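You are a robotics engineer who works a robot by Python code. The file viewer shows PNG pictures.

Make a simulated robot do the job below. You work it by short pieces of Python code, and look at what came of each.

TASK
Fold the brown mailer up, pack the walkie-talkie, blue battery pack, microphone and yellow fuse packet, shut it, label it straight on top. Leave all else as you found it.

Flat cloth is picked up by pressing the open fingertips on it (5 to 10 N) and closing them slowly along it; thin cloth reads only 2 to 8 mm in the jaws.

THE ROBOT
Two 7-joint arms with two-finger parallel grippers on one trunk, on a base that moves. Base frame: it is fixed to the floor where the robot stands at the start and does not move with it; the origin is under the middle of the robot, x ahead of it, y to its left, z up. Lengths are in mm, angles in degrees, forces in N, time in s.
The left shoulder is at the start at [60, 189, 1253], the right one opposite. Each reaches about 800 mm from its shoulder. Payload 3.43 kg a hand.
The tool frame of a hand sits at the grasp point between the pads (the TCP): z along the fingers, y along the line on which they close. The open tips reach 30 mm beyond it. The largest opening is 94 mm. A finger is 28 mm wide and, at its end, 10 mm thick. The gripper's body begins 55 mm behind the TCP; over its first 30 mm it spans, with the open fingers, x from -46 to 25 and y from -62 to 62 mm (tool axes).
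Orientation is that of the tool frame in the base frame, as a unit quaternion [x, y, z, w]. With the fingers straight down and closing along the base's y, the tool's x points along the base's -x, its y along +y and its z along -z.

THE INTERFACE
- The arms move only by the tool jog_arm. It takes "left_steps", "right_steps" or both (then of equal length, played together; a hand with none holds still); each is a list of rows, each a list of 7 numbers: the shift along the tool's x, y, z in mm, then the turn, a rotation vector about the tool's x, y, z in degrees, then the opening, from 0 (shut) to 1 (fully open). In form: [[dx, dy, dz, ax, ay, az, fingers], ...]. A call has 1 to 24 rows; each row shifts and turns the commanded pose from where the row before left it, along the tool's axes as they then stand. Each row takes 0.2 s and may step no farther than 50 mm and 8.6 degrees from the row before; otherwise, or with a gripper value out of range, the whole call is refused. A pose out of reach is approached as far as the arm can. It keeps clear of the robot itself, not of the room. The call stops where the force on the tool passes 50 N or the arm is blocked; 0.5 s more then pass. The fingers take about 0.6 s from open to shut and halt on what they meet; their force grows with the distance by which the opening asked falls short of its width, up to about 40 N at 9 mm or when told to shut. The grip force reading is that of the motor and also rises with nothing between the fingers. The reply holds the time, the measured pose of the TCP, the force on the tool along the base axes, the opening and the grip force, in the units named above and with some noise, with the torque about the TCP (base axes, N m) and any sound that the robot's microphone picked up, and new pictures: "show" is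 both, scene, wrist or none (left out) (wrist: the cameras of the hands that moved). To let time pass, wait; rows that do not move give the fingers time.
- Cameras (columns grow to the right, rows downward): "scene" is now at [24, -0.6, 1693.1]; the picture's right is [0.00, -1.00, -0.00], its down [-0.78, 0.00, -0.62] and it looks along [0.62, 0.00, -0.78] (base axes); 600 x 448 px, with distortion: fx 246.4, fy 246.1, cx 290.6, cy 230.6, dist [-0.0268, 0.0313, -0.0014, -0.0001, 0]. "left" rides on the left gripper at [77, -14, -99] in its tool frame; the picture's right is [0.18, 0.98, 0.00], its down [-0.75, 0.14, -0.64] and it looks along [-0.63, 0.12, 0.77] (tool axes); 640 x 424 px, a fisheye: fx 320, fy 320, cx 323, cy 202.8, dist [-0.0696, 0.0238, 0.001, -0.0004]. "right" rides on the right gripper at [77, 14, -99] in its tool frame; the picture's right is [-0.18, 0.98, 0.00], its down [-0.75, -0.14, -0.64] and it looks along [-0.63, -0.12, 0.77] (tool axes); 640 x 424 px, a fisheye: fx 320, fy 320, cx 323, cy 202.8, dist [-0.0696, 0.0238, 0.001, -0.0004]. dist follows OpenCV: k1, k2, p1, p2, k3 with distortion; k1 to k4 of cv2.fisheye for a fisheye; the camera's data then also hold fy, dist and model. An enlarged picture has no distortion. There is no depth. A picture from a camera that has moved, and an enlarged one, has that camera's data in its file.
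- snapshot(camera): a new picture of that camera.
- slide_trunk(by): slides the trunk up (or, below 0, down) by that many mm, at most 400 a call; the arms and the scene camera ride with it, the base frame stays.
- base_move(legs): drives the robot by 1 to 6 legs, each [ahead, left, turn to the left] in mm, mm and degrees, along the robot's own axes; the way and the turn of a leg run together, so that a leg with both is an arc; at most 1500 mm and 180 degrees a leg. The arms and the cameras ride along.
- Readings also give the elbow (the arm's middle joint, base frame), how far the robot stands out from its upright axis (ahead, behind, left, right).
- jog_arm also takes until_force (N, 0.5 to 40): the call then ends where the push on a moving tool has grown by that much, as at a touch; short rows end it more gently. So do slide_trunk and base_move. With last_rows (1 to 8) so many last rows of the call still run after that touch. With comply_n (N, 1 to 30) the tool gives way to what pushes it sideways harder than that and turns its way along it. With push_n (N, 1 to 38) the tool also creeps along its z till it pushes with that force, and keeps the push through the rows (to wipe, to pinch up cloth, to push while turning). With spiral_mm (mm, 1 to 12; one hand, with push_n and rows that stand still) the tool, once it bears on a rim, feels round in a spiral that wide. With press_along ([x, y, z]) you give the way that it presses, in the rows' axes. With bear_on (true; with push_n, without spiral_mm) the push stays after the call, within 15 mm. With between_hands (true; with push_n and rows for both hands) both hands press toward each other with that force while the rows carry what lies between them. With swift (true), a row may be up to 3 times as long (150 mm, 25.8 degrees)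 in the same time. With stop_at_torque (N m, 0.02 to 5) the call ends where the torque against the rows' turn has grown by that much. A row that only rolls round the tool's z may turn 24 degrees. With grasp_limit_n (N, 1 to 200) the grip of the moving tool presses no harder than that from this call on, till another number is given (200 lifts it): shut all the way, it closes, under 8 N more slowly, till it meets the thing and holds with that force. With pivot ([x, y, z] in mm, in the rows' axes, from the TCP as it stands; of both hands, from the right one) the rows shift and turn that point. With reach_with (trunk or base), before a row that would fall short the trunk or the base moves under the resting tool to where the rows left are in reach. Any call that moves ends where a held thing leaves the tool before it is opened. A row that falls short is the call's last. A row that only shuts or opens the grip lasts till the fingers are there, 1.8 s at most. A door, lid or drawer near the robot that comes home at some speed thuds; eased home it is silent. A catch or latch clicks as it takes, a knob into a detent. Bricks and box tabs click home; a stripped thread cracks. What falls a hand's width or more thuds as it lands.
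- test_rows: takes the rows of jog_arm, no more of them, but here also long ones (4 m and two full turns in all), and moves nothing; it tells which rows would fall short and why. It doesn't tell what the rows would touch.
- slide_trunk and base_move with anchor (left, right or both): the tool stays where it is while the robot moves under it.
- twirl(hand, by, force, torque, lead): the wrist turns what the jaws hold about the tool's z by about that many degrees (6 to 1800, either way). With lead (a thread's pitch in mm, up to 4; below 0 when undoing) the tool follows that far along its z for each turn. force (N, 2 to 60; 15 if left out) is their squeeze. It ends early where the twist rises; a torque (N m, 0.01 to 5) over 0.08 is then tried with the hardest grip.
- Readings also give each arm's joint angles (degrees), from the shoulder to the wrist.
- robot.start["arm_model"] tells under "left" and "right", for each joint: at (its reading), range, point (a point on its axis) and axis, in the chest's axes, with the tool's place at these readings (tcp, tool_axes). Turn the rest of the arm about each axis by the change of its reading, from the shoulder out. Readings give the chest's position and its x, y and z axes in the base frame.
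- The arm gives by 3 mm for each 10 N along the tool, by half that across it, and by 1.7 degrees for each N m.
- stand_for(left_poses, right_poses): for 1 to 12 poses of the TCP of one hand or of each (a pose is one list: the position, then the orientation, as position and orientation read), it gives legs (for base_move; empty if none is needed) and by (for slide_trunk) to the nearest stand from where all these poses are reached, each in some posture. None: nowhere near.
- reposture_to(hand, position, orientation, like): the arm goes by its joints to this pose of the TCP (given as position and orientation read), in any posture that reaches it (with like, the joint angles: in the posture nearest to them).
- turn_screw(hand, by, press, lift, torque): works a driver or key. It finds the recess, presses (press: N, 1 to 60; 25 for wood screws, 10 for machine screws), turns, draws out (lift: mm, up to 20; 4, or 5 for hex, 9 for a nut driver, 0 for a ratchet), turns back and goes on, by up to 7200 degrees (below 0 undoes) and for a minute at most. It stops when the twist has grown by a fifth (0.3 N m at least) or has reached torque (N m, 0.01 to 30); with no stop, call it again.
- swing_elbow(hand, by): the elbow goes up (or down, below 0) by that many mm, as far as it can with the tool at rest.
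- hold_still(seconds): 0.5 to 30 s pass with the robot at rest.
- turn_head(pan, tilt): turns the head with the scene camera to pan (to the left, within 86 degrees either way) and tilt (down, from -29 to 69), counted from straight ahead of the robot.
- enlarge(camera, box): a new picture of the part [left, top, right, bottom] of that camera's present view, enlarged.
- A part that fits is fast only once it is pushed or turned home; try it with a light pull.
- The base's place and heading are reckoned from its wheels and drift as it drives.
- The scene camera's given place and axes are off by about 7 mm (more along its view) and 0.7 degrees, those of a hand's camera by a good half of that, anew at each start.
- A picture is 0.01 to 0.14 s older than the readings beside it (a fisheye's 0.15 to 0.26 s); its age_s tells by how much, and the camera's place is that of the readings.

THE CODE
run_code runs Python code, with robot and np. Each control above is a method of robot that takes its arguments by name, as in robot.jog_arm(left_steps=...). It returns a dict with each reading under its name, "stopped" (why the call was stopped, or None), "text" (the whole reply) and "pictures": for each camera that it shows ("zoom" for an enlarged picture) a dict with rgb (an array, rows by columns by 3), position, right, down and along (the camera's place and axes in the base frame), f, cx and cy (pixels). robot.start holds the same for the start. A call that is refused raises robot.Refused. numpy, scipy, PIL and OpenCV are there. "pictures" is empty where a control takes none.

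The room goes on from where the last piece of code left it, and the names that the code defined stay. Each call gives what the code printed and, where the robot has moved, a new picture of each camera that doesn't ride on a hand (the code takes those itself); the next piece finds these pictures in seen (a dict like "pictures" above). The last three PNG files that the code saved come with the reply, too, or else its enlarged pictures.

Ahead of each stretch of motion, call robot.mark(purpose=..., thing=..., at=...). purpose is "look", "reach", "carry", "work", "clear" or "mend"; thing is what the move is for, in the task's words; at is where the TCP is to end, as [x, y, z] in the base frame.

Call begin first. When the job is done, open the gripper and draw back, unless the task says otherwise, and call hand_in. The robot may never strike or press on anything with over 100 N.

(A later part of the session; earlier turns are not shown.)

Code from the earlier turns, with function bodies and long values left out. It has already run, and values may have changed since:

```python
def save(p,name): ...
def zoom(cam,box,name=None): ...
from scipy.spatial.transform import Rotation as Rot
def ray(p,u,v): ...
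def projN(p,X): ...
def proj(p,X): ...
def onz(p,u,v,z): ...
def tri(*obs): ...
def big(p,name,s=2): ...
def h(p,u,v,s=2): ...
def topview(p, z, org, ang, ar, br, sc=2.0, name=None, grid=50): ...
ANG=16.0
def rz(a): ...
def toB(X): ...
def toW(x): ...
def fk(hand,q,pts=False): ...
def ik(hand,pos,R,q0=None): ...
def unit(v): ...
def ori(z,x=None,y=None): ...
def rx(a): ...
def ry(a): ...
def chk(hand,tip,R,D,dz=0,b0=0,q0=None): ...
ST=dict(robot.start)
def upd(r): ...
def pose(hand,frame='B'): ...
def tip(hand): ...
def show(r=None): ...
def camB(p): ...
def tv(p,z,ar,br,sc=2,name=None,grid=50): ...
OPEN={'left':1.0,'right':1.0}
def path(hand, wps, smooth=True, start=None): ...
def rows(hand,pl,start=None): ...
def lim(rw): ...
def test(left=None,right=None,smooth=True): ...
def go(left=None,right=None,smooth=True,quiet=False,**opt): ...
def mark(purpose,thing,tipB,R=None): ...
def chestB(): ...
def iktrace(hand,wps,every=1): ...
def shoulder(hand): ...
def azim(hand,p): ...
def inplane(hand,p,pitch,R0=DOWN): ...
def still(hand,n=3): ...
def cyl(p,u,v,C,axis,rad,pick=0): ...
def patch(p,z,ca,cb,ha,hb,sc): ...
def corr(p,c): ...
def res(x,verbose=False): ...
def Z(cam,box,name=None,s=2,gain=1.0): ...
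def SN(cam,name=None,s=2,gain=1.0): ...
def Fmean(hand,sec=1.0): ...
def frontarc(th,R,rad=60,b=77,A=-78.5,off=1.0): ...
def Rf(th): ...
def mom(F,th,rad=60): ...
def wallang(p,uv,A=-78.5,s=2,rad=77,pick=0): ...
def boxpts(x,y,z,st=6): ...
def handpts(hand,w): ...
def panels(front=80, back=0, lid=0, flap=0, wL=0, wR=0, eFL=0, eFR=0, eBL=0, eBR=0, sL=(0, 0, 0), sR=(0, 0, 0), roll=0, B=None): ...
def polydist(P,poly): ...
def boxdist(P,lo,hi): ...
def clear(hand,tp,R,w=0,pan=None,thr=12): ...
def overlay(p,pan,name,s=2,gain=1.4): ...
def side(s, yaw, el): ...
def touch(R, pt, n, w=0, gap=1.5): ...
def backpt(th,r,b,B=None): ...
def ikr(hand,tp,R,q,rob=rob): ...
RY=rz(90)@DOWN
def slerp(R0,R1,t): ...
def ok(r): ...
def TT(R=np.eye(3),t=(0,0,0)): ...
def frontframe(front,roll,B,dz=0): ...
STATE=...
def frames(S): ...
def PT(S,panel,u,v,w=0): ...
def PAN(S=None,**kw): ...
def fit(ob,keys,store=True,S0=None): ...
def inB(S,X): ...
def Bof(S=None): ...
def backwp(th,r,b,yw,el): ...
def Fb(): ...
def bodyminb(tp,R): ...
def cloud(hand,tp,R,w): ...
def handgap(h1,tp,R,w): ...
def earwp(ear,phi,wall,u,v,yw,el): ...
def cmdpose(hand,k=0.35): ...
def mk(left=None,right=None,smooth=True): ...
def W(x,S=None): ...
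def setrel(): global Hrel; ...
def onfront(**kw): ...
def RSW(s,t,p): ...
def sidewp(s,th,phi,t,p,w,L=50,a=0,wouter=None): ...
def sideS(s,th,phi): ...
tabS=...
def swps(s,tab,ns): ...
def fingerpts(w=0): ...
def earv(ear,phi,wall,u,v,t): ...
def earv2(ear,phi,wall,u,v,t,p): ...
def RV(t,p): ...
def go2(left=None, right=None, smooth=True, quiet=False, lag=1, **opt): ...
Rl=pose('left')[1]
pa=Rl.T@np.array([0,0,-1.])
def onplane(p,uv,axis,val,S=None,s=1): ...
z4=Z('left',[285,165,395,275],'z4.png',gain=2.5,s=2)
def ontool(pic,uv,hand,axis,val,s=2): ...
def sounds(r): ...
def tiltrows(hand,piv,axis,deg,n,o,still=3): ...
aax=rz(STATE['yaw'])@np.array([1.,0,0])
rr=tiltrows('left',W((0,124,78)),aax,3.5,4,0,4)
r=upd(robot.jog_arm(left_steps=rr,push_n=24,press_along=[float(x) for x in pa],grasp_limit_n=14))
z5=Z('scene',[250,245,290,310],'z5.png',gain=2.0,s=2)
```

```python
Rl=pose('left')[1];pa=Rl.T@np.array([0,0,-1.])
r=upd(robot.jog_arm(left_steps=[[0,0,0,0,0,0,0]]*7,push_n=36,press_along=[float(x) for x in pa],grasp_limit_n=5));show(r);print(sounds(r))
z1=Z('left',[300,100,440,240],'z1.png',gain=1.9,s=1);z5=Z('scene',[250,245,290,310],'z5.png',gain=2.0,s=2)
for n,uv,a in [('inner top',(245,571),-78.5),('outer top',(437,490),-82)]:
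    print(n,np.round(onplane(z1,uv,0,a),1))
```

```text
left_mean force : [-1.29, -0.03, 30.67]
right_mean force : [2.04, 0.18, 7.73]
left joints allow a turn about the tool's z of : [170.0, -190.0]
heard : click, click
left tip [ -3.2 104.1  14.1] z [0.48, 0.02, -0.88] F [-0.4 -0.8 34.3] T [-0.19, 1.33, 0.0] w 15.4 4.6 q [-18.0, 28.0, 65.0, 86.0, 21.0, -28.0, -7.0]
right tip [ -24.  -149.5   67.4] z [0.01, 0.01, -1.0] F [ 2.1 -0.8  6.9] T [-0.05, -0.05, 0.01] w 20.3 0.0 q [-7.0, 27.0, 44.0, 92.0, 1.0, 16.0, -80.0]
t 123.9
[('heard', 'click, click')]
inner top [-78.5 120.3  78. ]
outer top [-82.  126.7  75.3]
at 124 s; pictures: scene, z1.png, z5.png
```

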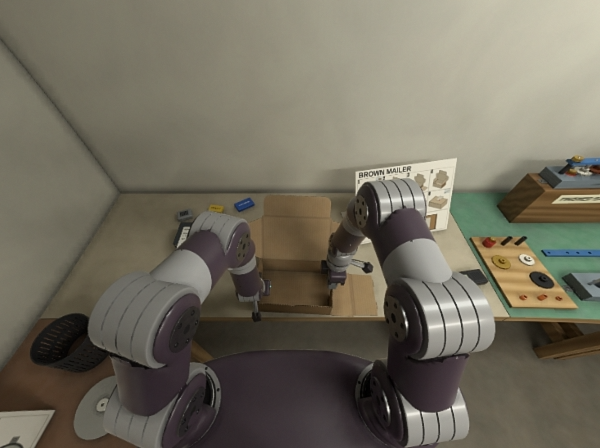

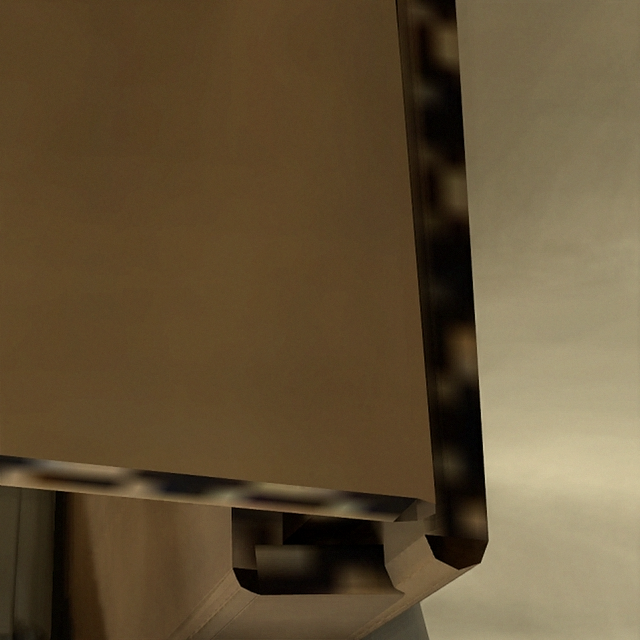

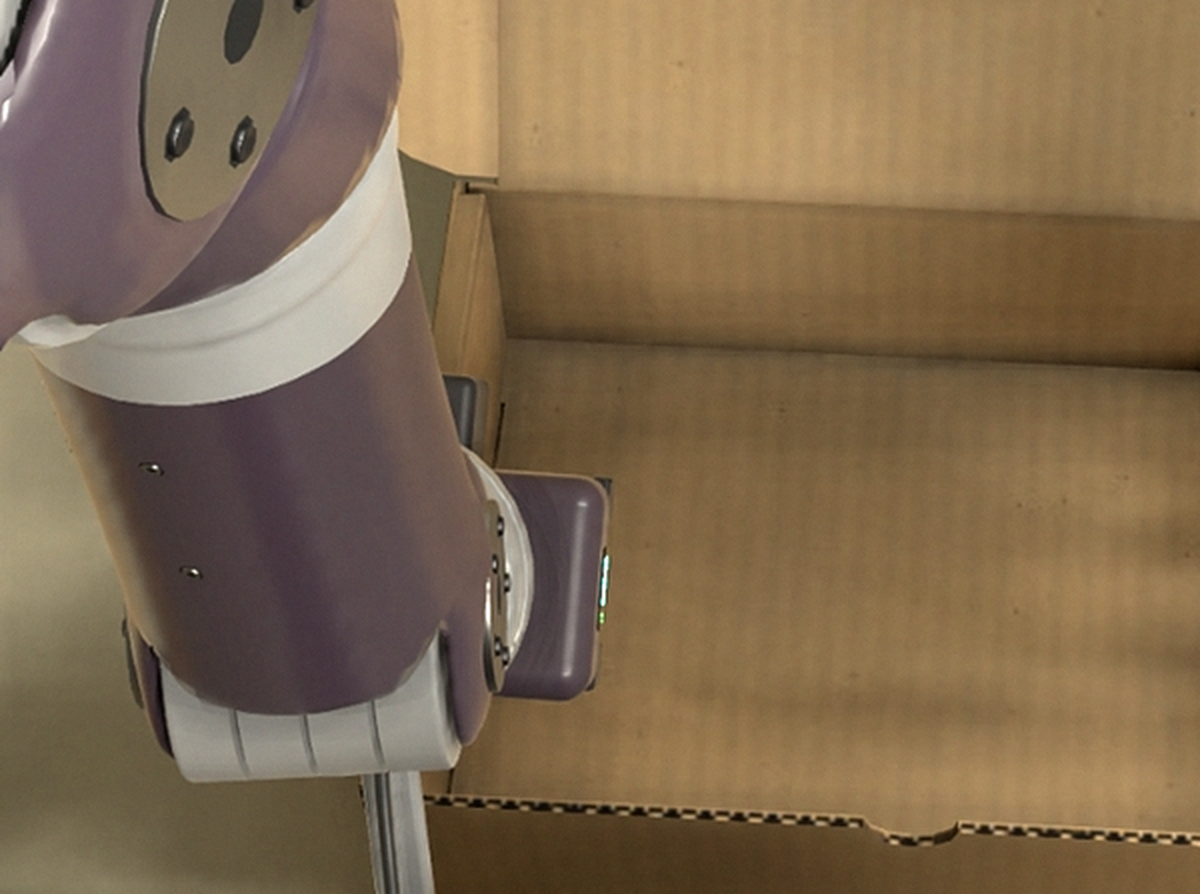

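```python
def cmdpose(hand):
    p,R=pose(hand);F=rz(ANG).T@np.array(ST[hand+'_contact_force']);T=rz(ANG).T@np.array(ST[hand+'_ft_torque'])
    if np.linalg.norm(F)<2.5 and np.linalg.norm(T)<0.25: return p,R
    return p-R@((R.T@F)*[0.16,0.16,0.31]),Rot.from_rotvec(-np.radians(1.0)*T).as_matrix()@R
STATE.update(rL=90,iL=90,oL=90,eFL=90,eBL=90,front=86,back=86)
S0=dict(STATE);S1=dict(STATE,a=0,b=-23,yaw=0)
def RSW0(s,t,p): return ry(-p)@side(s,0,90-t)
p1=W((-4,-140,104));p2=W((-4,-205,112),S1)
wr=[(W((1,-127,80)),RV(0,0),None,1),(p1,inplane('right',p1,14,rz(-20)@RV(0,0)),0.1,3),(p2,inplane('right',p2,36,rz(-58)@RY),0,5),(W((0,-282,92),S1),RSW0(-1,27,26),0,5),(W((0,-322,58),S1),RSW0(-1,45,9),0,4),(W((0,-320,40),S1),RSW0(-1,52,0),0,3)]
iktrace('right',wr,1)
for p,R,o in path('right',wr,True,cmdpose('right')): print(np.round(inB(S1,p+30*R[:,2])),clear('right',p+30*R[:,2],R,0,PAN(),thr=14))
wl=[(W((9,124.3,18)),RSW(1,0,30),0,3)]
r=test(left=wl,right=wr)
```

```text
1 [ -7.1  26.3  43.   92.1   0.   18.8 -79.7] 0.0
2 [ -6.5  21.5  45.1  96.5   2.   12.5 -75.6] 0.0
3 [ -5.8  17.1  47.2 100.9   4.5   5.7 -72.1] 0.0
4 [ -5.1  13.7  49.4 104.5  -0.2  -1.5 -61.5] 0.0
5 [ -3.5  11.8  51.4 106.9  -2.1  -8.4 -54.4] 0.0
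6 [ -1.3  10.5  53.5 108.1  -2.1 -14.9 -49.8] 0.0
7 [  1.2   9.9  55.6 108.5  -1.9 -21.3 -45.5] 0.0
8 [  3.5   9.7  57.9 108.4  -1.2 -27.6 -41.4] 0.0
9 [  5.5   9.7  60.5 108.1   0.  -34.1 -37.3] 0.0
10 [ 13.9  14.   53.4 109.2 -20.  -29.3 -20.2] 0.0
11 [ 21.5  22.4  42.4 111.3 -42.1 -27.7  -0.3] 0.0
12 [ 28.2  31.9  30.7 112.4 -64.3 -28.5  20.8] 0.0
13 [ 33.7  40.4  21.6 111.  -84.6 -31.7  41.5] 0.0
14 [  38.1   47.6   15.7  107.  -100.2  -37.3   59.1] 0.0
15 [  40.    53.6   11.   101.4 -114.8  -41.8   74. ] 0.0
16 [  41.6   60.1    7.3   94.1 -125.9  -48.2   85.9] 0.0
17 [  42.5   66.8    4.2   86.  -133.6  -55.9   95.2] 0.0
18 [  42.8   73.4    1.5   78.  -138.6  -63.9  102.5] 0.0
19 [  42.6   77.4    0.1   73.3 -140.6  -68.2  106.9] 0.0
20 [  42.4   81.6   -1.3   68.4 -142.1  -72.7  111.1] 0.0
21 [  42.2   85.8   -2.8   63.2 -143.3  -77.4  115.2] 0.0
[ -23. -127.   80.] {'tip/eFR': 12, 'tip/eBR': 12}
[ -25. -129.   90.] {}
[ -28. -133.   98.] {}
[ -29. -139.  103.] {}
[ -27. -148.  106.] {}
[ -21. -160.  108.] {}
[ -14. -175.  110.] {}
[  -7. -190.  111.] {}
[  -4. -205.  112.] {}
[  -3. -220.  110.] {}
[  -2. -237.  107.] {}
[  -1. -253.  103.] {}
[  -0. -269.   97.] {}
[   0. -282.   92.] {}
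[   0. -295.   84.] {}
[   0. -308.   75.] {}
[   0. -318.   66.] {}
[   0. -322.   57.] {}
[   0. -322.   51.] {}
[   0. -321.   45.] {}
[   0. -320.   40.] {}
{'left_steps': (21, (np.float64(4.4), np.float64(1.1))), 'right_steps': (21, (np.float64(20.3), np.float64(9.4)))}
right hand would fall short: row 7, 8, 9, 10, 18, 19, 20, 21 (row 7: joint 2, 7 at its end (1 is at the shoulder); short by 4.0 mm and 3.0 degrees; another posture of the arm reaches the last pose; with reach_with the robot looks for a place from which the rows are in reach)
at 124 s; pictures: scene
```

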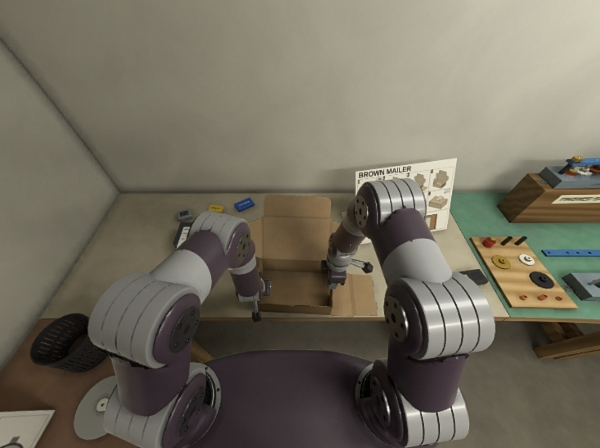

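```python
def qtest(left=None,right=None):
    kw=mk(left,right);r=robot.test_rows(**kw);return ok(r),{k:(len(v),tuple(float(x) for x in lim(v))) for k,v in kw.items()},r['text'][:200]
print(azim('right',p1),azim('right',p2))
def mkwr(daz,pt1=14,db=0):
    def ip(p,pitch,R0,d):
        az=azim('right',p)+d;return rz(az)@ry(-pitch)@rz(-az)@R0
    p1=W((-4,-135+db,104));p2=W((-4,-200,112),S1)
    return [(W((1,-127,80)),RV(0,0),None,1),(p1,ip(p1,pt1,rz(-12)@RV(0,0),daz),0.1,3),(p2,ip(p2,36,rz(-46)@RY,daz),0,5),(W((0,-282,92),S1),rz(8)@RSW0(-1,25,28),0,6),(W((0,-322,58),S1),RSW0(-1,44,10),0,4),(W((0,-320,40),S1),RSW0(-1,52,0),0,3)]
for daz in (-20,-10,-5,0,5,10,20):
    print(daz,qtest(right=mkwr(daz,20)))
```

```text
5.287424837351834 -5.281631640812264
-20 (False, {'right_steps': (22, (18.5, 9.9))}, 'right hand would fall short: row 11, 12, 13, 14, 15, 16, 17, 18, 19, 20, 21, 22 (row 11: joint 2, 3, 5 at its end (1 is at the shoulder); short by 9.0 mm and 5.0 degrees; another posture of the arm re')
-10 (False, {'right_steps': (22, (18.0, 9.2))}, 'right hand would fall short: row 10, 11, 12, 13, 14, 15, 16, 17, 18, 19, 20, 21, 22 (row 10: joint 2, 5 at its end (1 is at the shoulder); short by 6.0 mm and 3.0 degrees; another posture of the arm r')
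-5 (False, {'right_steps': (22, (17.7, 8.9))}, 'right hand would fall short: row 10, 11, 12, 13, 14, 15, 16, 17, 18, 19, 20, 21, 22 (row 10: joint 2, 5 at its end (1 is at the shoulder); short by 16.0 mm and 8.0 degrees; another posture of the arm ')
0 (True, {'right_steps': (22, (17.7, 8.5))}, 'every row is in reach')
5 (False, {'right_steps': (22, (17.7, 8.2))}, 'right hand would fall short: row 6, 7, 8, 9, 18, 19, 20, 21, 22 (row 6: joint 2 at its end (1 is at the shoulder); short by 12.0 mm and 6.0 degrees; another posture of the arm reaches the last pose; w')
10 (False, {'right_steps': (22, (17.7, 7.8))}, 'right hand would fall short: row 7, 8, 9, 18, 19, 20, 21, 22 (row 7: joint 2, 7 at its end (1 is at the shoulder); short by 15.0 mm and 7.0 degrees; another posture of the arm reaches the last pose; w')
20 (False, {'right_steps': (22, (17.7, 7.8))}, 'right hand would fall short: row 19, 20, 21, 22 (row 19: joint 6 at its end (1 is at the shoulder); short by 11.0 mm and 6.0 degrees; another posture of the arm reaches the last pose; with reach_with ')
at 124 s; pictures: scene
```

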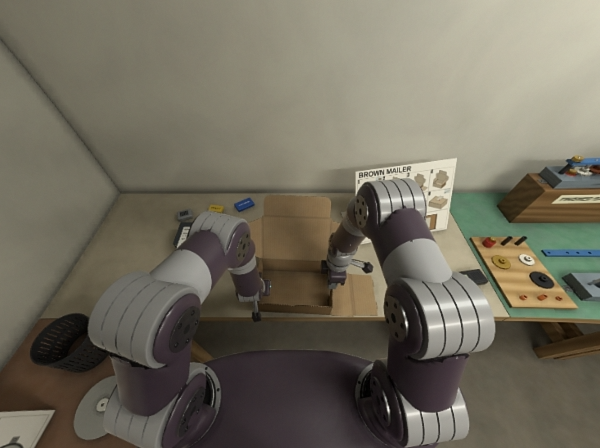

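```python
def jpath(hand,qa,qb,pan,w=0,n=12,thr=25):
    c,C=chestB();out=[]
    for s in np.linspace(0,1,n+1):
        p,R=fk(hand,np.array(qa)+(np.array(qb)-np.array(qa))*s);p=c+C@p;R=C@R;tp=p+30*R[:,2]
        print(round(s,2),np.round(tp),np.round(R[:,2],2),clear(hand,tp,R,w,pan,thr),handgap(hand,tp,R,w))
def ikB(hand,tp,R,q0):
    c,C=chestB();return ik(hand,C.T@(np.array(tp,float)-30*R[:,2]-c),C.T@R,q0)
def repose(hand,tp,R,like=None):
    p=toW(np.array(tp,float)-30*R[:,2]);qq=Rot.from_matrix(rz(ANG)@R).as_quat()
    kw={} if like is None else dict(like=[float(x) for x in like])
    r=upd(robot.reposture_to(hand=hand,position=[float(x) for x in p],orientation=[float(x) for x in qq],**kw));show(r);return r
pA=W((0,-140,105));RA=inplane('right',pA,6,RV(0,0))
qa,e=ikB('right',pA,RA,ST['right_joint angles']);print(qa,e)
pB=W((0,-328,72),S1);RB=RSW0(-1,48,4)
for q00 in ([42,72,2,80,-138,-64,102],[35,50,25,80,-120,-55,85],[30,40,40,80,-110,-50,75]):
    qb,e=ikB('right',pB,RB,q00);print(qb,e)
qb,e=ikB('right',pB,RB,[35,50,25,80,-120,-55,85])
jpath('right',qa,qb,PAN())
```

```text
[ -5.   18.2  44.9  99.    0.   12.  -81.8] 0.0004989718124568033
[  42.8   76.1   -1.1   72.9 -142.6  -71.6  110.5] 0.0008884038147507321
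[  42.8   69.1   14.5   62.6 -142.9  -73.   111.7] 0.002684297389999897
[  42.8   66.1   21.5   57.1 -143.2  -74.1  112.5] 0.003741728681783836
0.0 [ -25. -163.  105.] [ 0.1  0.  -1. ] {} 161
0.08 [  29. -190.  105.] [ 0.2 -0.  -1. ] {} 189
0.17 [  77. -212.  109.] [ 0.4 -0.  -0.9] {'tip/wR': 0, 'finger/wR': 14} 215
0.25 [ 118. -230.  115.] [ 0.5  0.  -0.9] {'tip/wR': 0, 'finger/wR': -1} 241
0.33 [ 150. -243.  121.] [ 0.6  0.1 -0.8] {'tip/wR': 23, 'finger/wR': 8} 266
0.42 [ 171. -253.  126.] [ 0.6  0.2 -0.8] {'finger/wR': 23} 288
0.5 [ 180. -261.  128.] [ 0.7  0.3 -0.7] {} 307
0.58 [ 177. -269.  126.] [ 0.6  0.4 -0.7] {} 324
0.67 [ 163. -278.  120.] [ 0.6  0.5 -0.7] {} 339
0.75 [ 136. -290.  110.] [ 0.5  0.6 -0.7] {} 351
0.83 [  99. -305.   97.] [ 0.4  0.7 -0.7] {} 357
0.92 [  53. -326.   84.] [ 0.2  0.7 -0.7] {} 366
1.0 [   0. -351.   72.] [ 0.1  0.7 -0.7] {} 386
at 124 s; pictures: none, as the robot has not moved
```

```python
wr=mkwr(0,20);wl=[(W((9,124.3,18)),RSW(1,0,30),0,3)]
print(qtest(wl,wr))
if qtest(wl,wr)[0]:
    kw=mk(wl,wr)
    mark('reach','right side wall of the mailer',wr[-1][0],wr[-1][1])
    r=upd(robot.jog_arm(left_steps=kw['left_steps'][:9],right_steps=kw['right_steps'][:9],grasp_limit_n=200));OPEN.update(left=0,right=0);show(r)
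    print(qtest(right=wr[3:]))
    S13=Z('scene',[240,220,380,330]);overlay(S13,PAN(),'o3.png')
```

```text
(True, {'left_steps': (22, (4.4, 1.1)), 'right_steps': (22, (17.7, 8.5))}, 'every row is in reach')
left joints allow a turn about the tool's z of : [170.0, -180.0]
right joints allow a turn about the tool's z of : [220.0, -120.0]
left tip [ -3.5 101.3  16.2] z [0.49, -0.02, -0.87] F [-1.4 -0.1  5.4] T [-0.02, 0.5, -0.05] w 13.1 39.7 q [-17.0, 26.0, 67.0, 86.0, 15.0, -29.0, -1.0]
right tip [  -2.5 -223.2  111.8] z [0.58, -0.05, -0.82] F [-0.3 -0.7 -0.2] T [0.03, 0.03, -0.01] w 0.1 31.2 q [5.0, -6.0, 80.0, 96.0, 0.0, -25.0, -49.0]
t 126.3
(True, {'right_steps': (13, (18.0, 8.5))}, 'every row is in reach')
at 126 s; pictures: scene, o3.png
```

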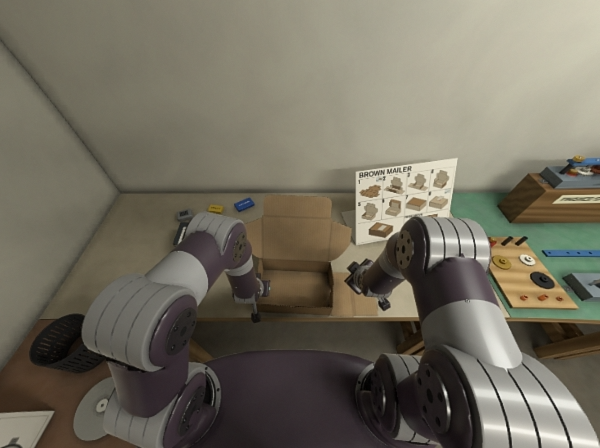

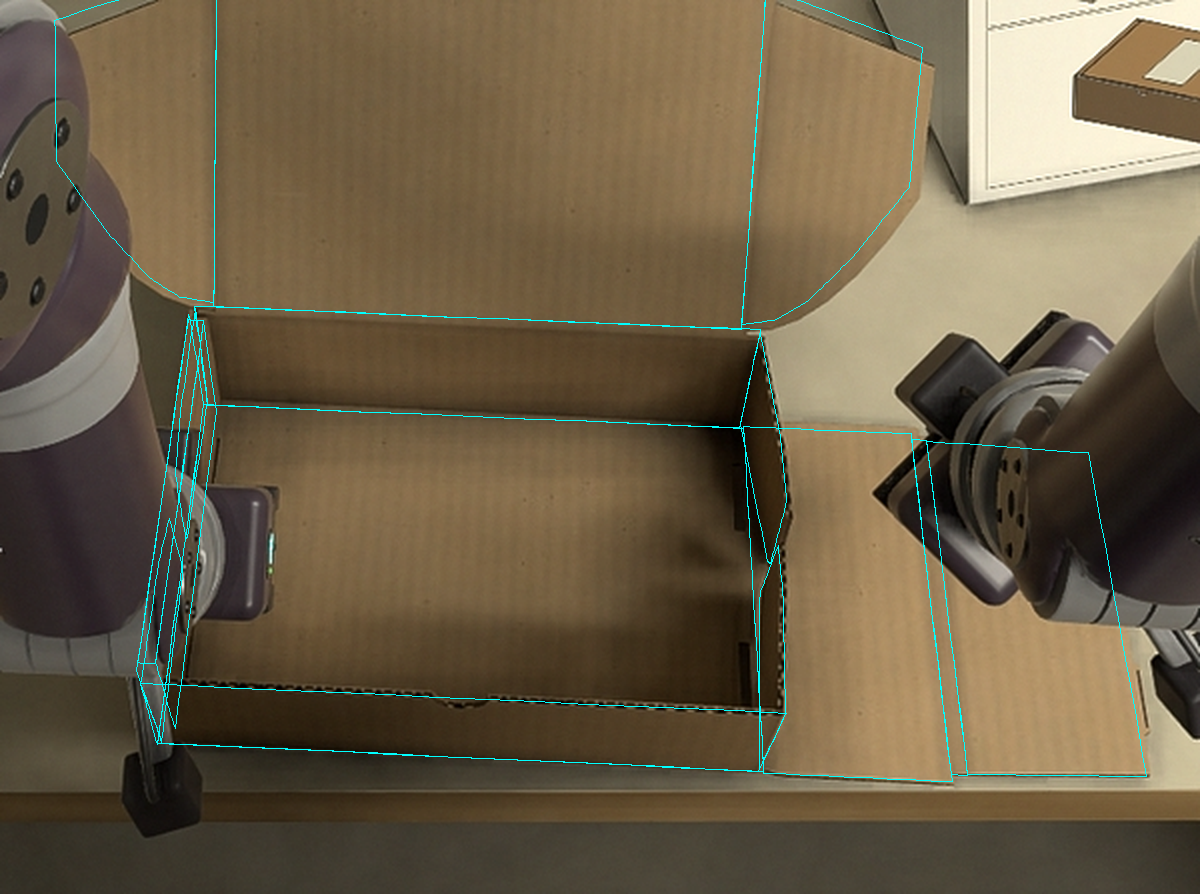

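```python
STATE.update(a=-18.5,b=-23.2,front=87,back=88,lid=-33)
def held(hand,**kw):
    M=frames(dict(STATE,**kw))['base']@HREL[hand];return M[:3,3],M[:3,:3]
HREL={}
def grab(hand,S=None): HREL[hand]=np.linalg.inv(frames(S or STATE)['base'])@TT(pose(hand)[1],tip(hand))
grab('left');r0=STATE['roll']
def rollkw(d,lift=1): return dict(roll=r0-d,dz=255*np.sin(np.radians(d))+lift,b=-23+255*(1-np.cos(np.radians(d))))
wl=[(*held('left'),0,7),(*held('left',**rollkw(1.5,1.5),a=-12,yaw=-2),0,2),(*held('left',**rollkw(9,1),a=0,yaw=0),0,4)]
print(qtest(wl,wr[3:]))
if qtest(wl,wr[3:])[0]:
    r=go(left=wl,right=wr[3:])
    S13=Z('scene',[240,220,400,340]);SR=dict(STATE,**rollkw(9,1),a=0,yaw=0);overlay(S13,PAN(SR),'o3.png');R16=SN('right');overlay(R16,PAN(SR),'o1.png')
```

```text
(True, {'left_steps': (13, (2.8, 1.9)), 'right_steps': (13, (18.0, 8.5))}, 'every row is in reach')
left joints allow a turn about the tool's z of : [190.0, -150.0]
right joints allow a turn about the tool's z of : [50.0, -290.0]
left tip [ 10.1 104.6  17.6] z [0.5, -0.13, -0.86] F [ 0.1  0.4 -0.7] T [0.12, 0.02, 0.01] w 13.0 40.0 q [-10.0, 26.0, 69.0, 84.0, -5.0, -30.0, 17.0]
right tip [  -0.5 -344.5   39.5] z [0.0, 0.79, -0.62] F [0.9 0.2 0.9] T [-0.02, 0.01, -0.03] w 0.1 30.9 q [42.0, 84.0, 0.0, 64.0, -143.0, -76.0, 114.0]
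t 130.1
at 130 s; pictures: scene, o3.png, o1.png
```

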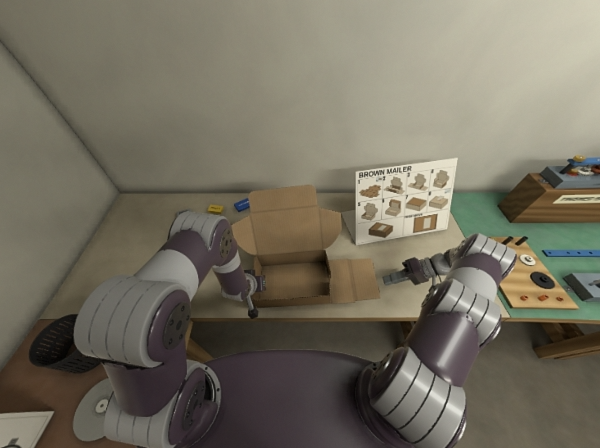

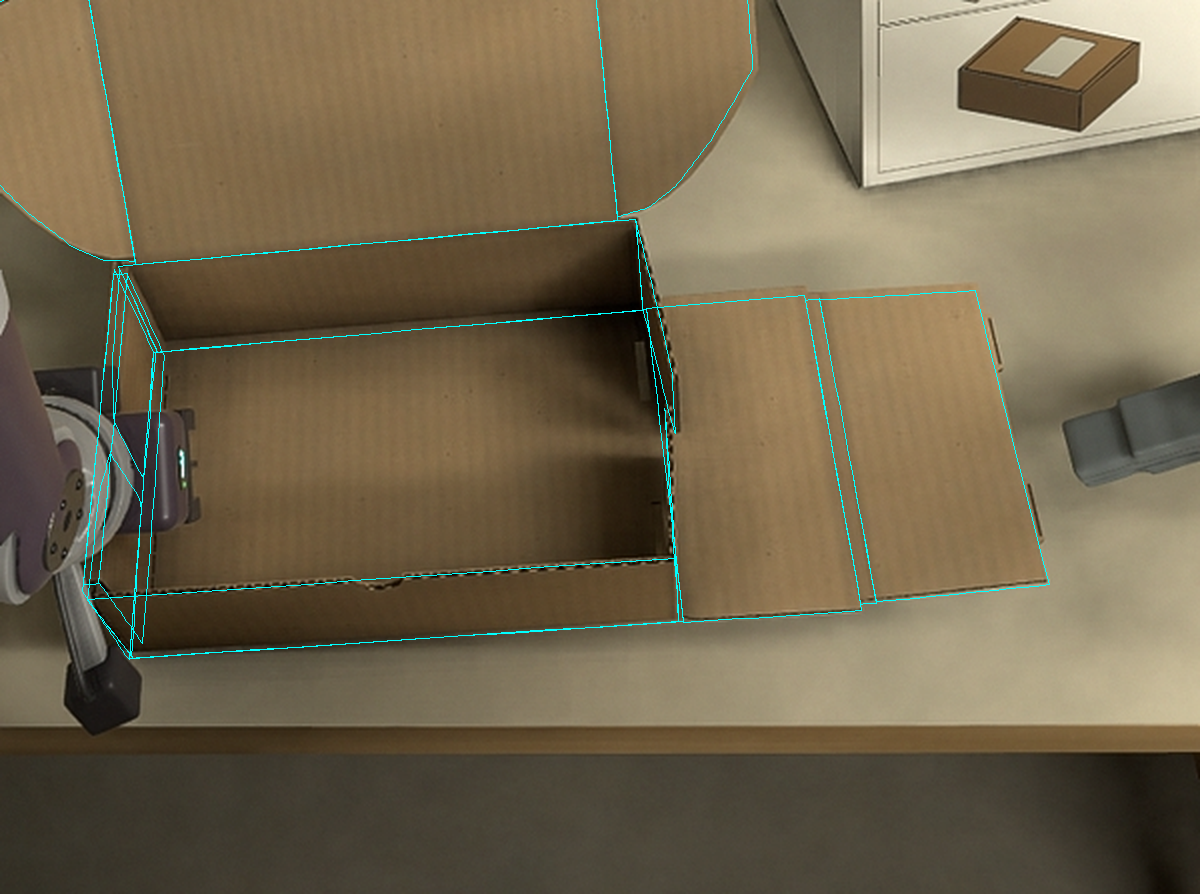

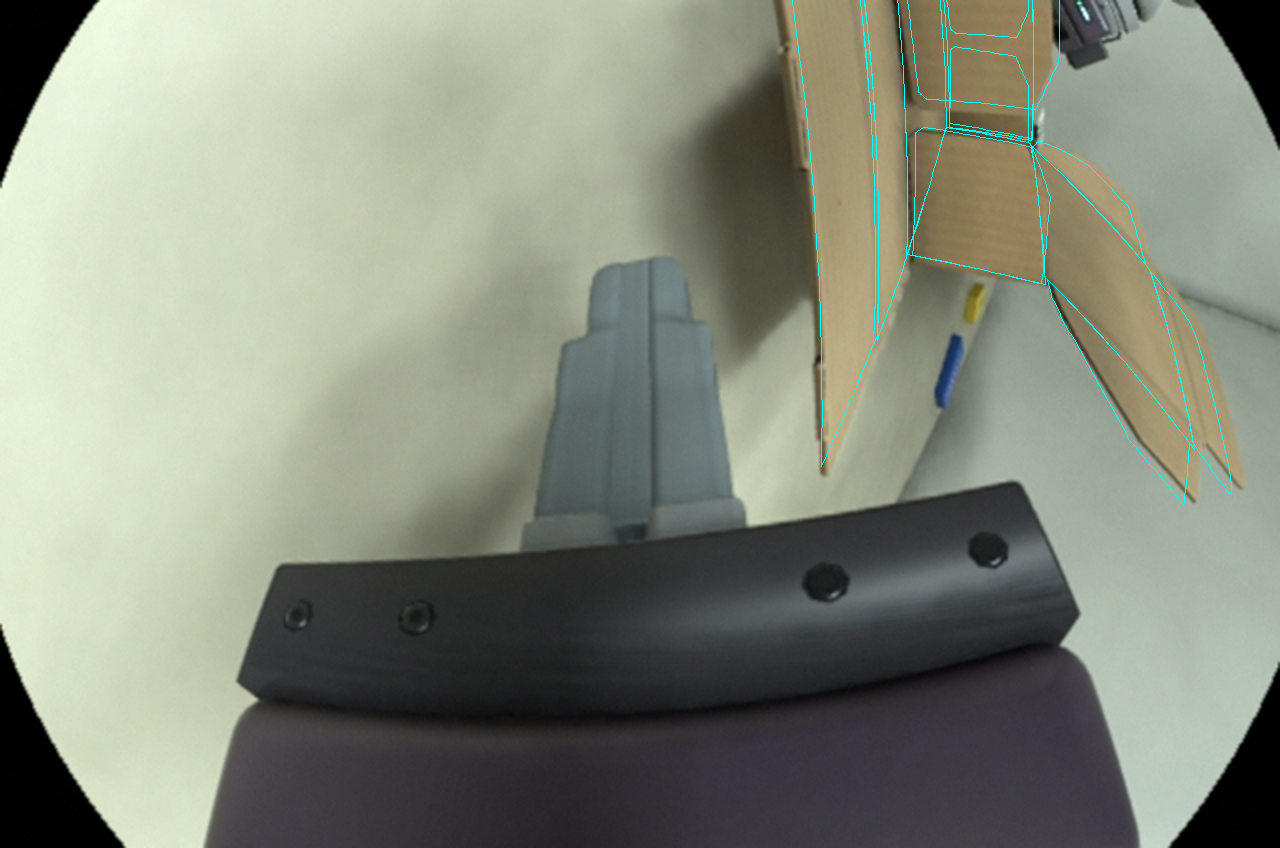

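```python
S1=dict(STATE,a=1,b=-23,yaw=0);RS=RSW0(-1,52,0)
wr=[(W((0,-294,27),S1),RS,0,2),(W((0,-266,21),S1),RS,0,2),(W((0,-262,23),S1),RS,0,4)]
wl=[(None,None,0,4),(*held('left',roll=r0+0.8,dz=-255*np.sin(np.radians(0.8))-1.5,a=0,b=-23,yaw=0),0,4)]
print(qtest(wl,wr))
mark('work','right side wall of the mailer up',wr[-1][0],RS)
r=go(left=wl,right=wr)
STATE.update(a=1,b=-23,yaw=0)
S13=Z('scene',[240,220,400,340]);overlay(S13,PAN(oR=17),'o3.png');R16=SN('right');overlay(R16,PAN(oR=17),'o1.png')
```

```text
(True, {'left_steps': (8, (2.4, 2.4)), 'right_steps': (8, (17.4, 0.1))}, 'every row is in reach')
left joints allow a turn about the tool's z of : [170.0, -190.0]
right joints allow a turn about the tool's z of : [60.0, -280.0]
left tip [  7.8 100.9  15.2] z [0.49, 0.01, -0.87] F [ 1.2 -0.6  1.8] T [-0.24, 0.22, 0.03] w 13.0 40.1 q [-18.0, 28.0, 66.0, 85.0, 20.0, -28.0, -2.0]
right tip [  -0.7 -285.4   22.1] z [0.0, 0.79, -0.62] F [-0.1 -0.3 -0.7] T [0.04, -0.02, -0.02] w 0.1 31.3 q [37.0, 80.0, 5.0, 72.0, -137.0, -68.0, 110.0]
t 132.1
at 132 s; pictures: scene, o3.png, o1.png
```

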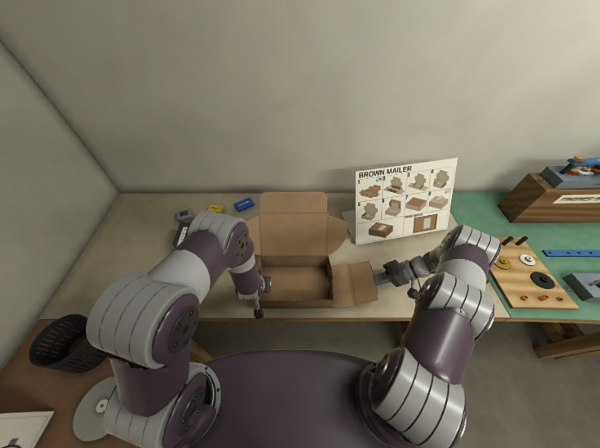

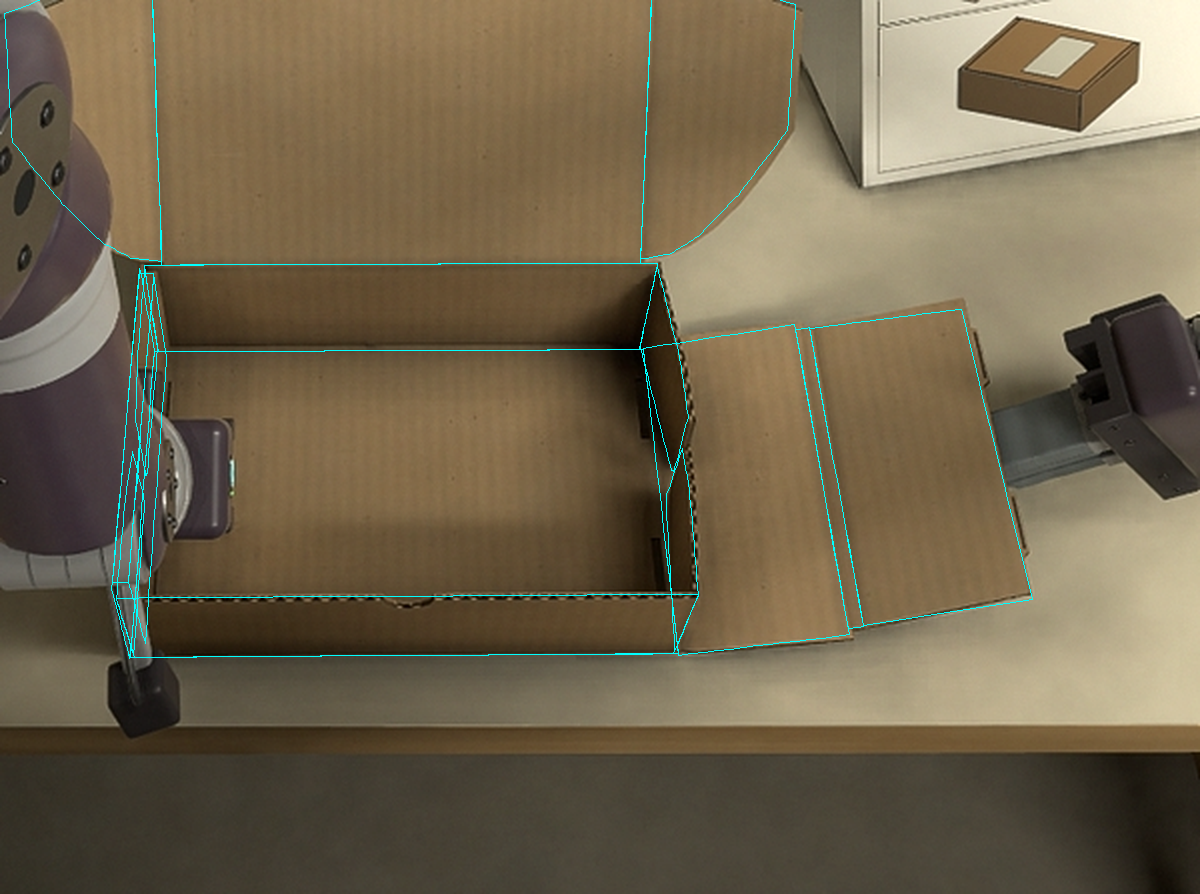

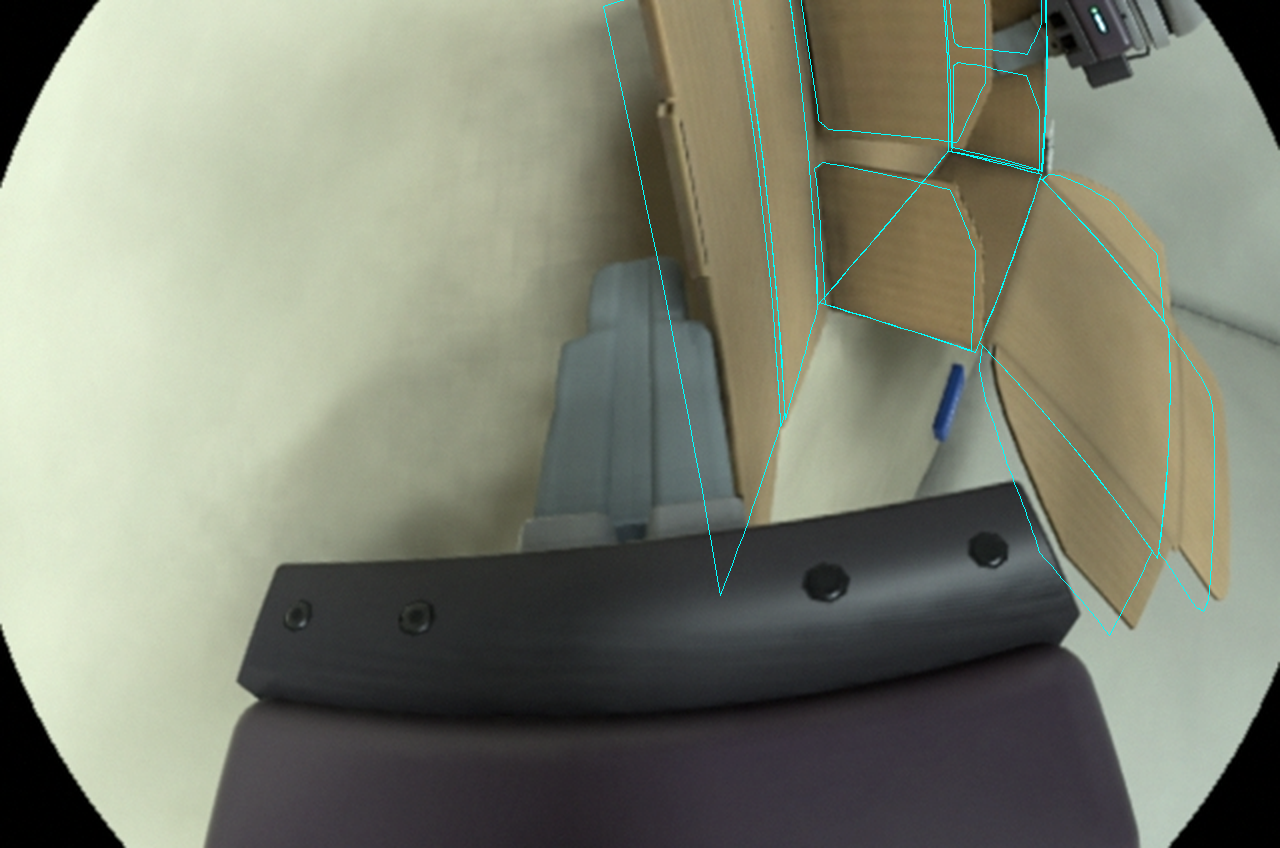

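```python
STATE.update(front=86,back=87,eBR=82,eFR=86)
wr=swps(-1,tabS,(2,3,3,3,3,3))
for t,(tp,R,o,n) in zip(tabS,wr): print(t[:2],np.round(inB(STATE,tp)),round(o*94),handgap('right',tp,R,o*94),clear('right',tp,R,o*94,PAN(**sideS(-1,*t[:2])),thr=10))
print(qtest(right=wr))
if qtest(right=wr)[0]:
    mark('work','right side wall of the mailer up',wr[-1][0],wr[-1][1])
    r=go(right=wr[:4])
    S13=Z('scene',[260,220,380,330]);overlay(S13,PAN(**sideS(-1,75,42)),'o3.png');R16=SN('right');overlay(R16,PAN(**sideS(-1,75,42)),'o1.png')
```

```text
(24, 16) [   0. -250.   59.] 0 308 {'tip/inR': -1, 'finger/inR': 0}
(42, 24) [   0. -218.   96.] 0 275 {'tip/inR': -1, 'finger/inR': 2}
(60, 33) [   2. -174.  119.] 0 230 {'tip/inR': -1}
(75, 42) [   4. -144.  118.] 30 189 {'tip/inR': -1}
(86, 52) [   6. -131.  107.] 70 156 {'tip/inR': -1}
(90, 66) [   8. -119.  100.] 75 138 {'tip/inR': 0}
(True, {'right_steps': (17, (21.1, 4.6))}, 'every row is in reach')
right joints allow a turn about the tool's z of : [100.0, -270.0]
left tip [  7.5 100.9  15.1] z [0.49, 0.01, -0.87] F [0.6 0.4 2.4] T [-0.15, 0.34, 0.01] w 13.0 39.5 q [-18.0, 28.0, 65.0, 85.0, 20.0, -27.0, -2.0]
right tip [   5.7 -166.3  118.3] z [0.24, 0.67, -0.7] F [ 0.3 -1.5  0.7] T [0.05, 0.01, -0.01] w 30.5 0.1 q [22.0, 44.0, 20.0, 108.0, -101.0, -46.0, 75.0]
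t 134.7
at 135 s; pictures: scene, o3.png, o1.png
```

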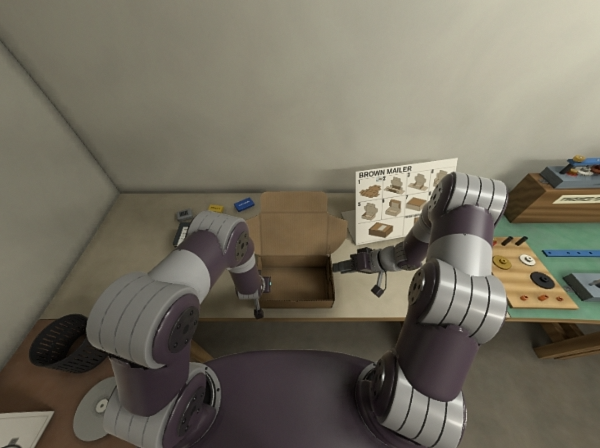

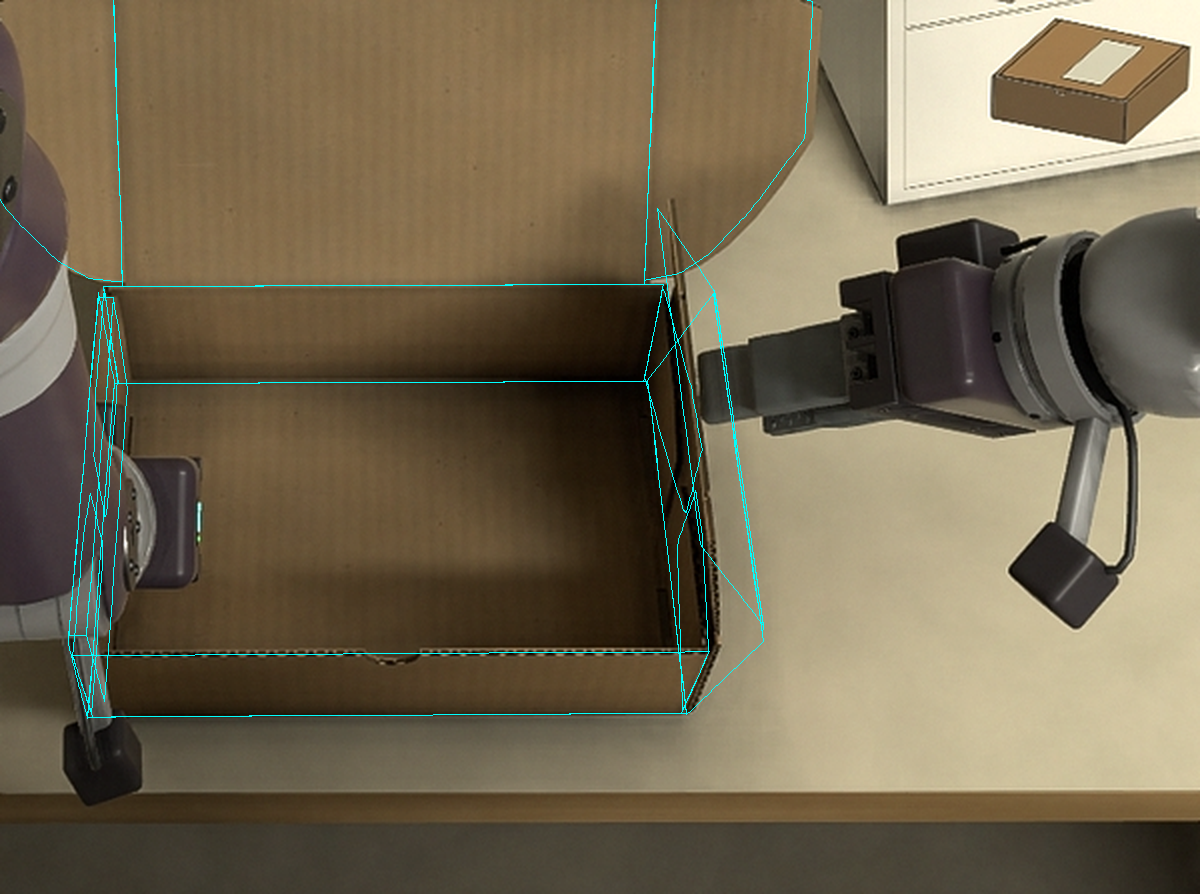

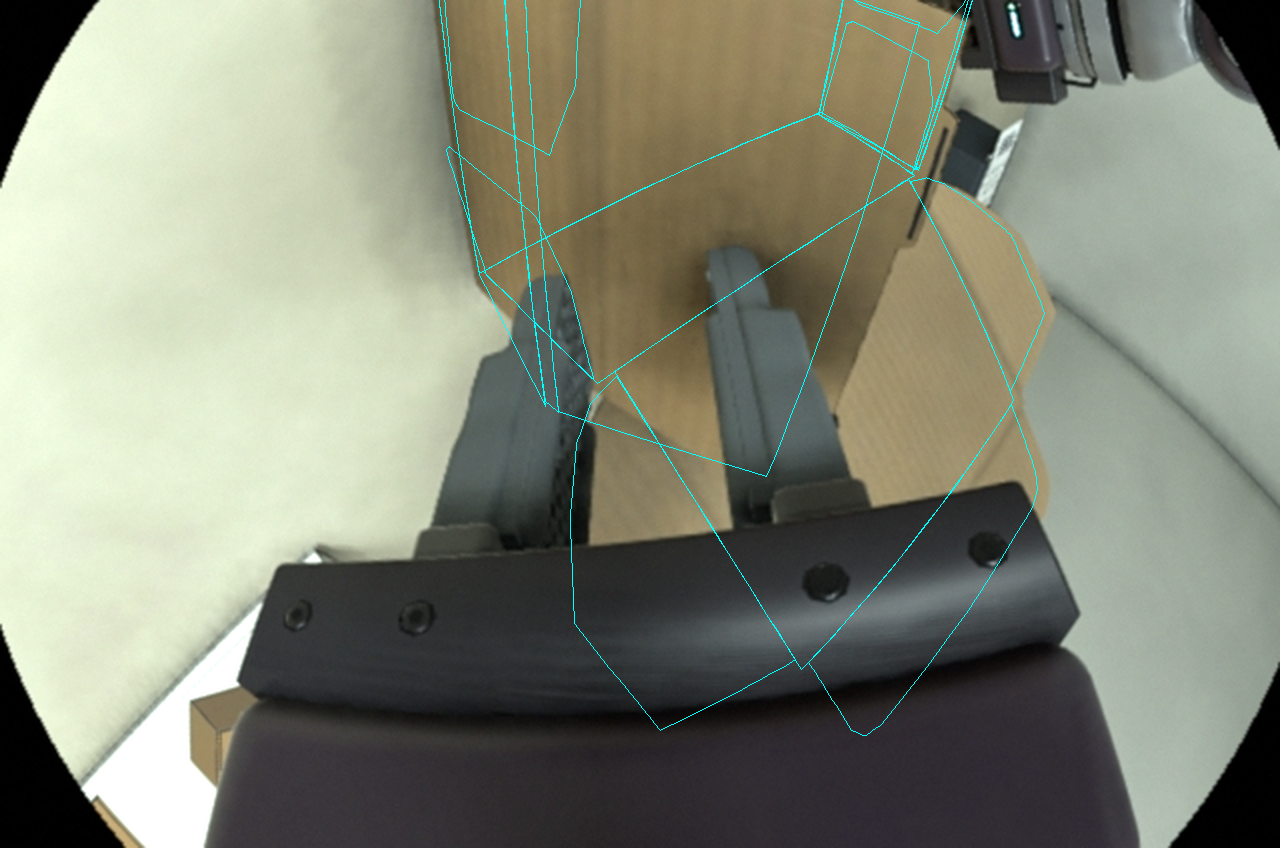

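```python
wr=swps(-1,tabS[4:]+[(90,90,10,30,66,50,8,134),(90,118,2,30,60,50,8,132)],(3,3,4,4))
print(qtest(right=wr))
mark('work','right inner wall of the mailer down',wr[-1][0],wr[-1][1])
r=go2(right=wr)
S13=Z('scene',[260,220,380,330]);overlay(S13,PAN(**sideS(-1,90,118)),'o3.png');R16=SN('right');overlay(R16,PAN(**sideS(-1,90,118)),'o1.png');z1=Z('right',[120,0,260,140],'z1.png',gain=1.6,s=1)
```

```text
(True, {'right_steps': (14, (6.6, 4.7))}, 'every row is in reach')
right joints allow a turn about the tool's z of : [170.0, -170.0]
left tip [  7.6 101.8  14.9] z [0.48, 0.01, -0.88] F [-1.  -0.9  1.7] T [-0.3, 0.44, -0.11] w 13.0 39.8 q [-18.0, 28.0, 65.0, 85.0, 20.0, -27.0, -3.0]
right tip [   8.9 -126.9   65.8] z [0.51, 0.03, -0.86] F [0.  0.4 1.8] T [0.11, -0.03, -0.02] w 55.1 0.4 q [-13.0, 27.0, 48.0, 106.0, 9.0, -31.0, 4.0]
t 138.2
at 138 s; pictures: scene, o3.png, o1.png, z1.png
```

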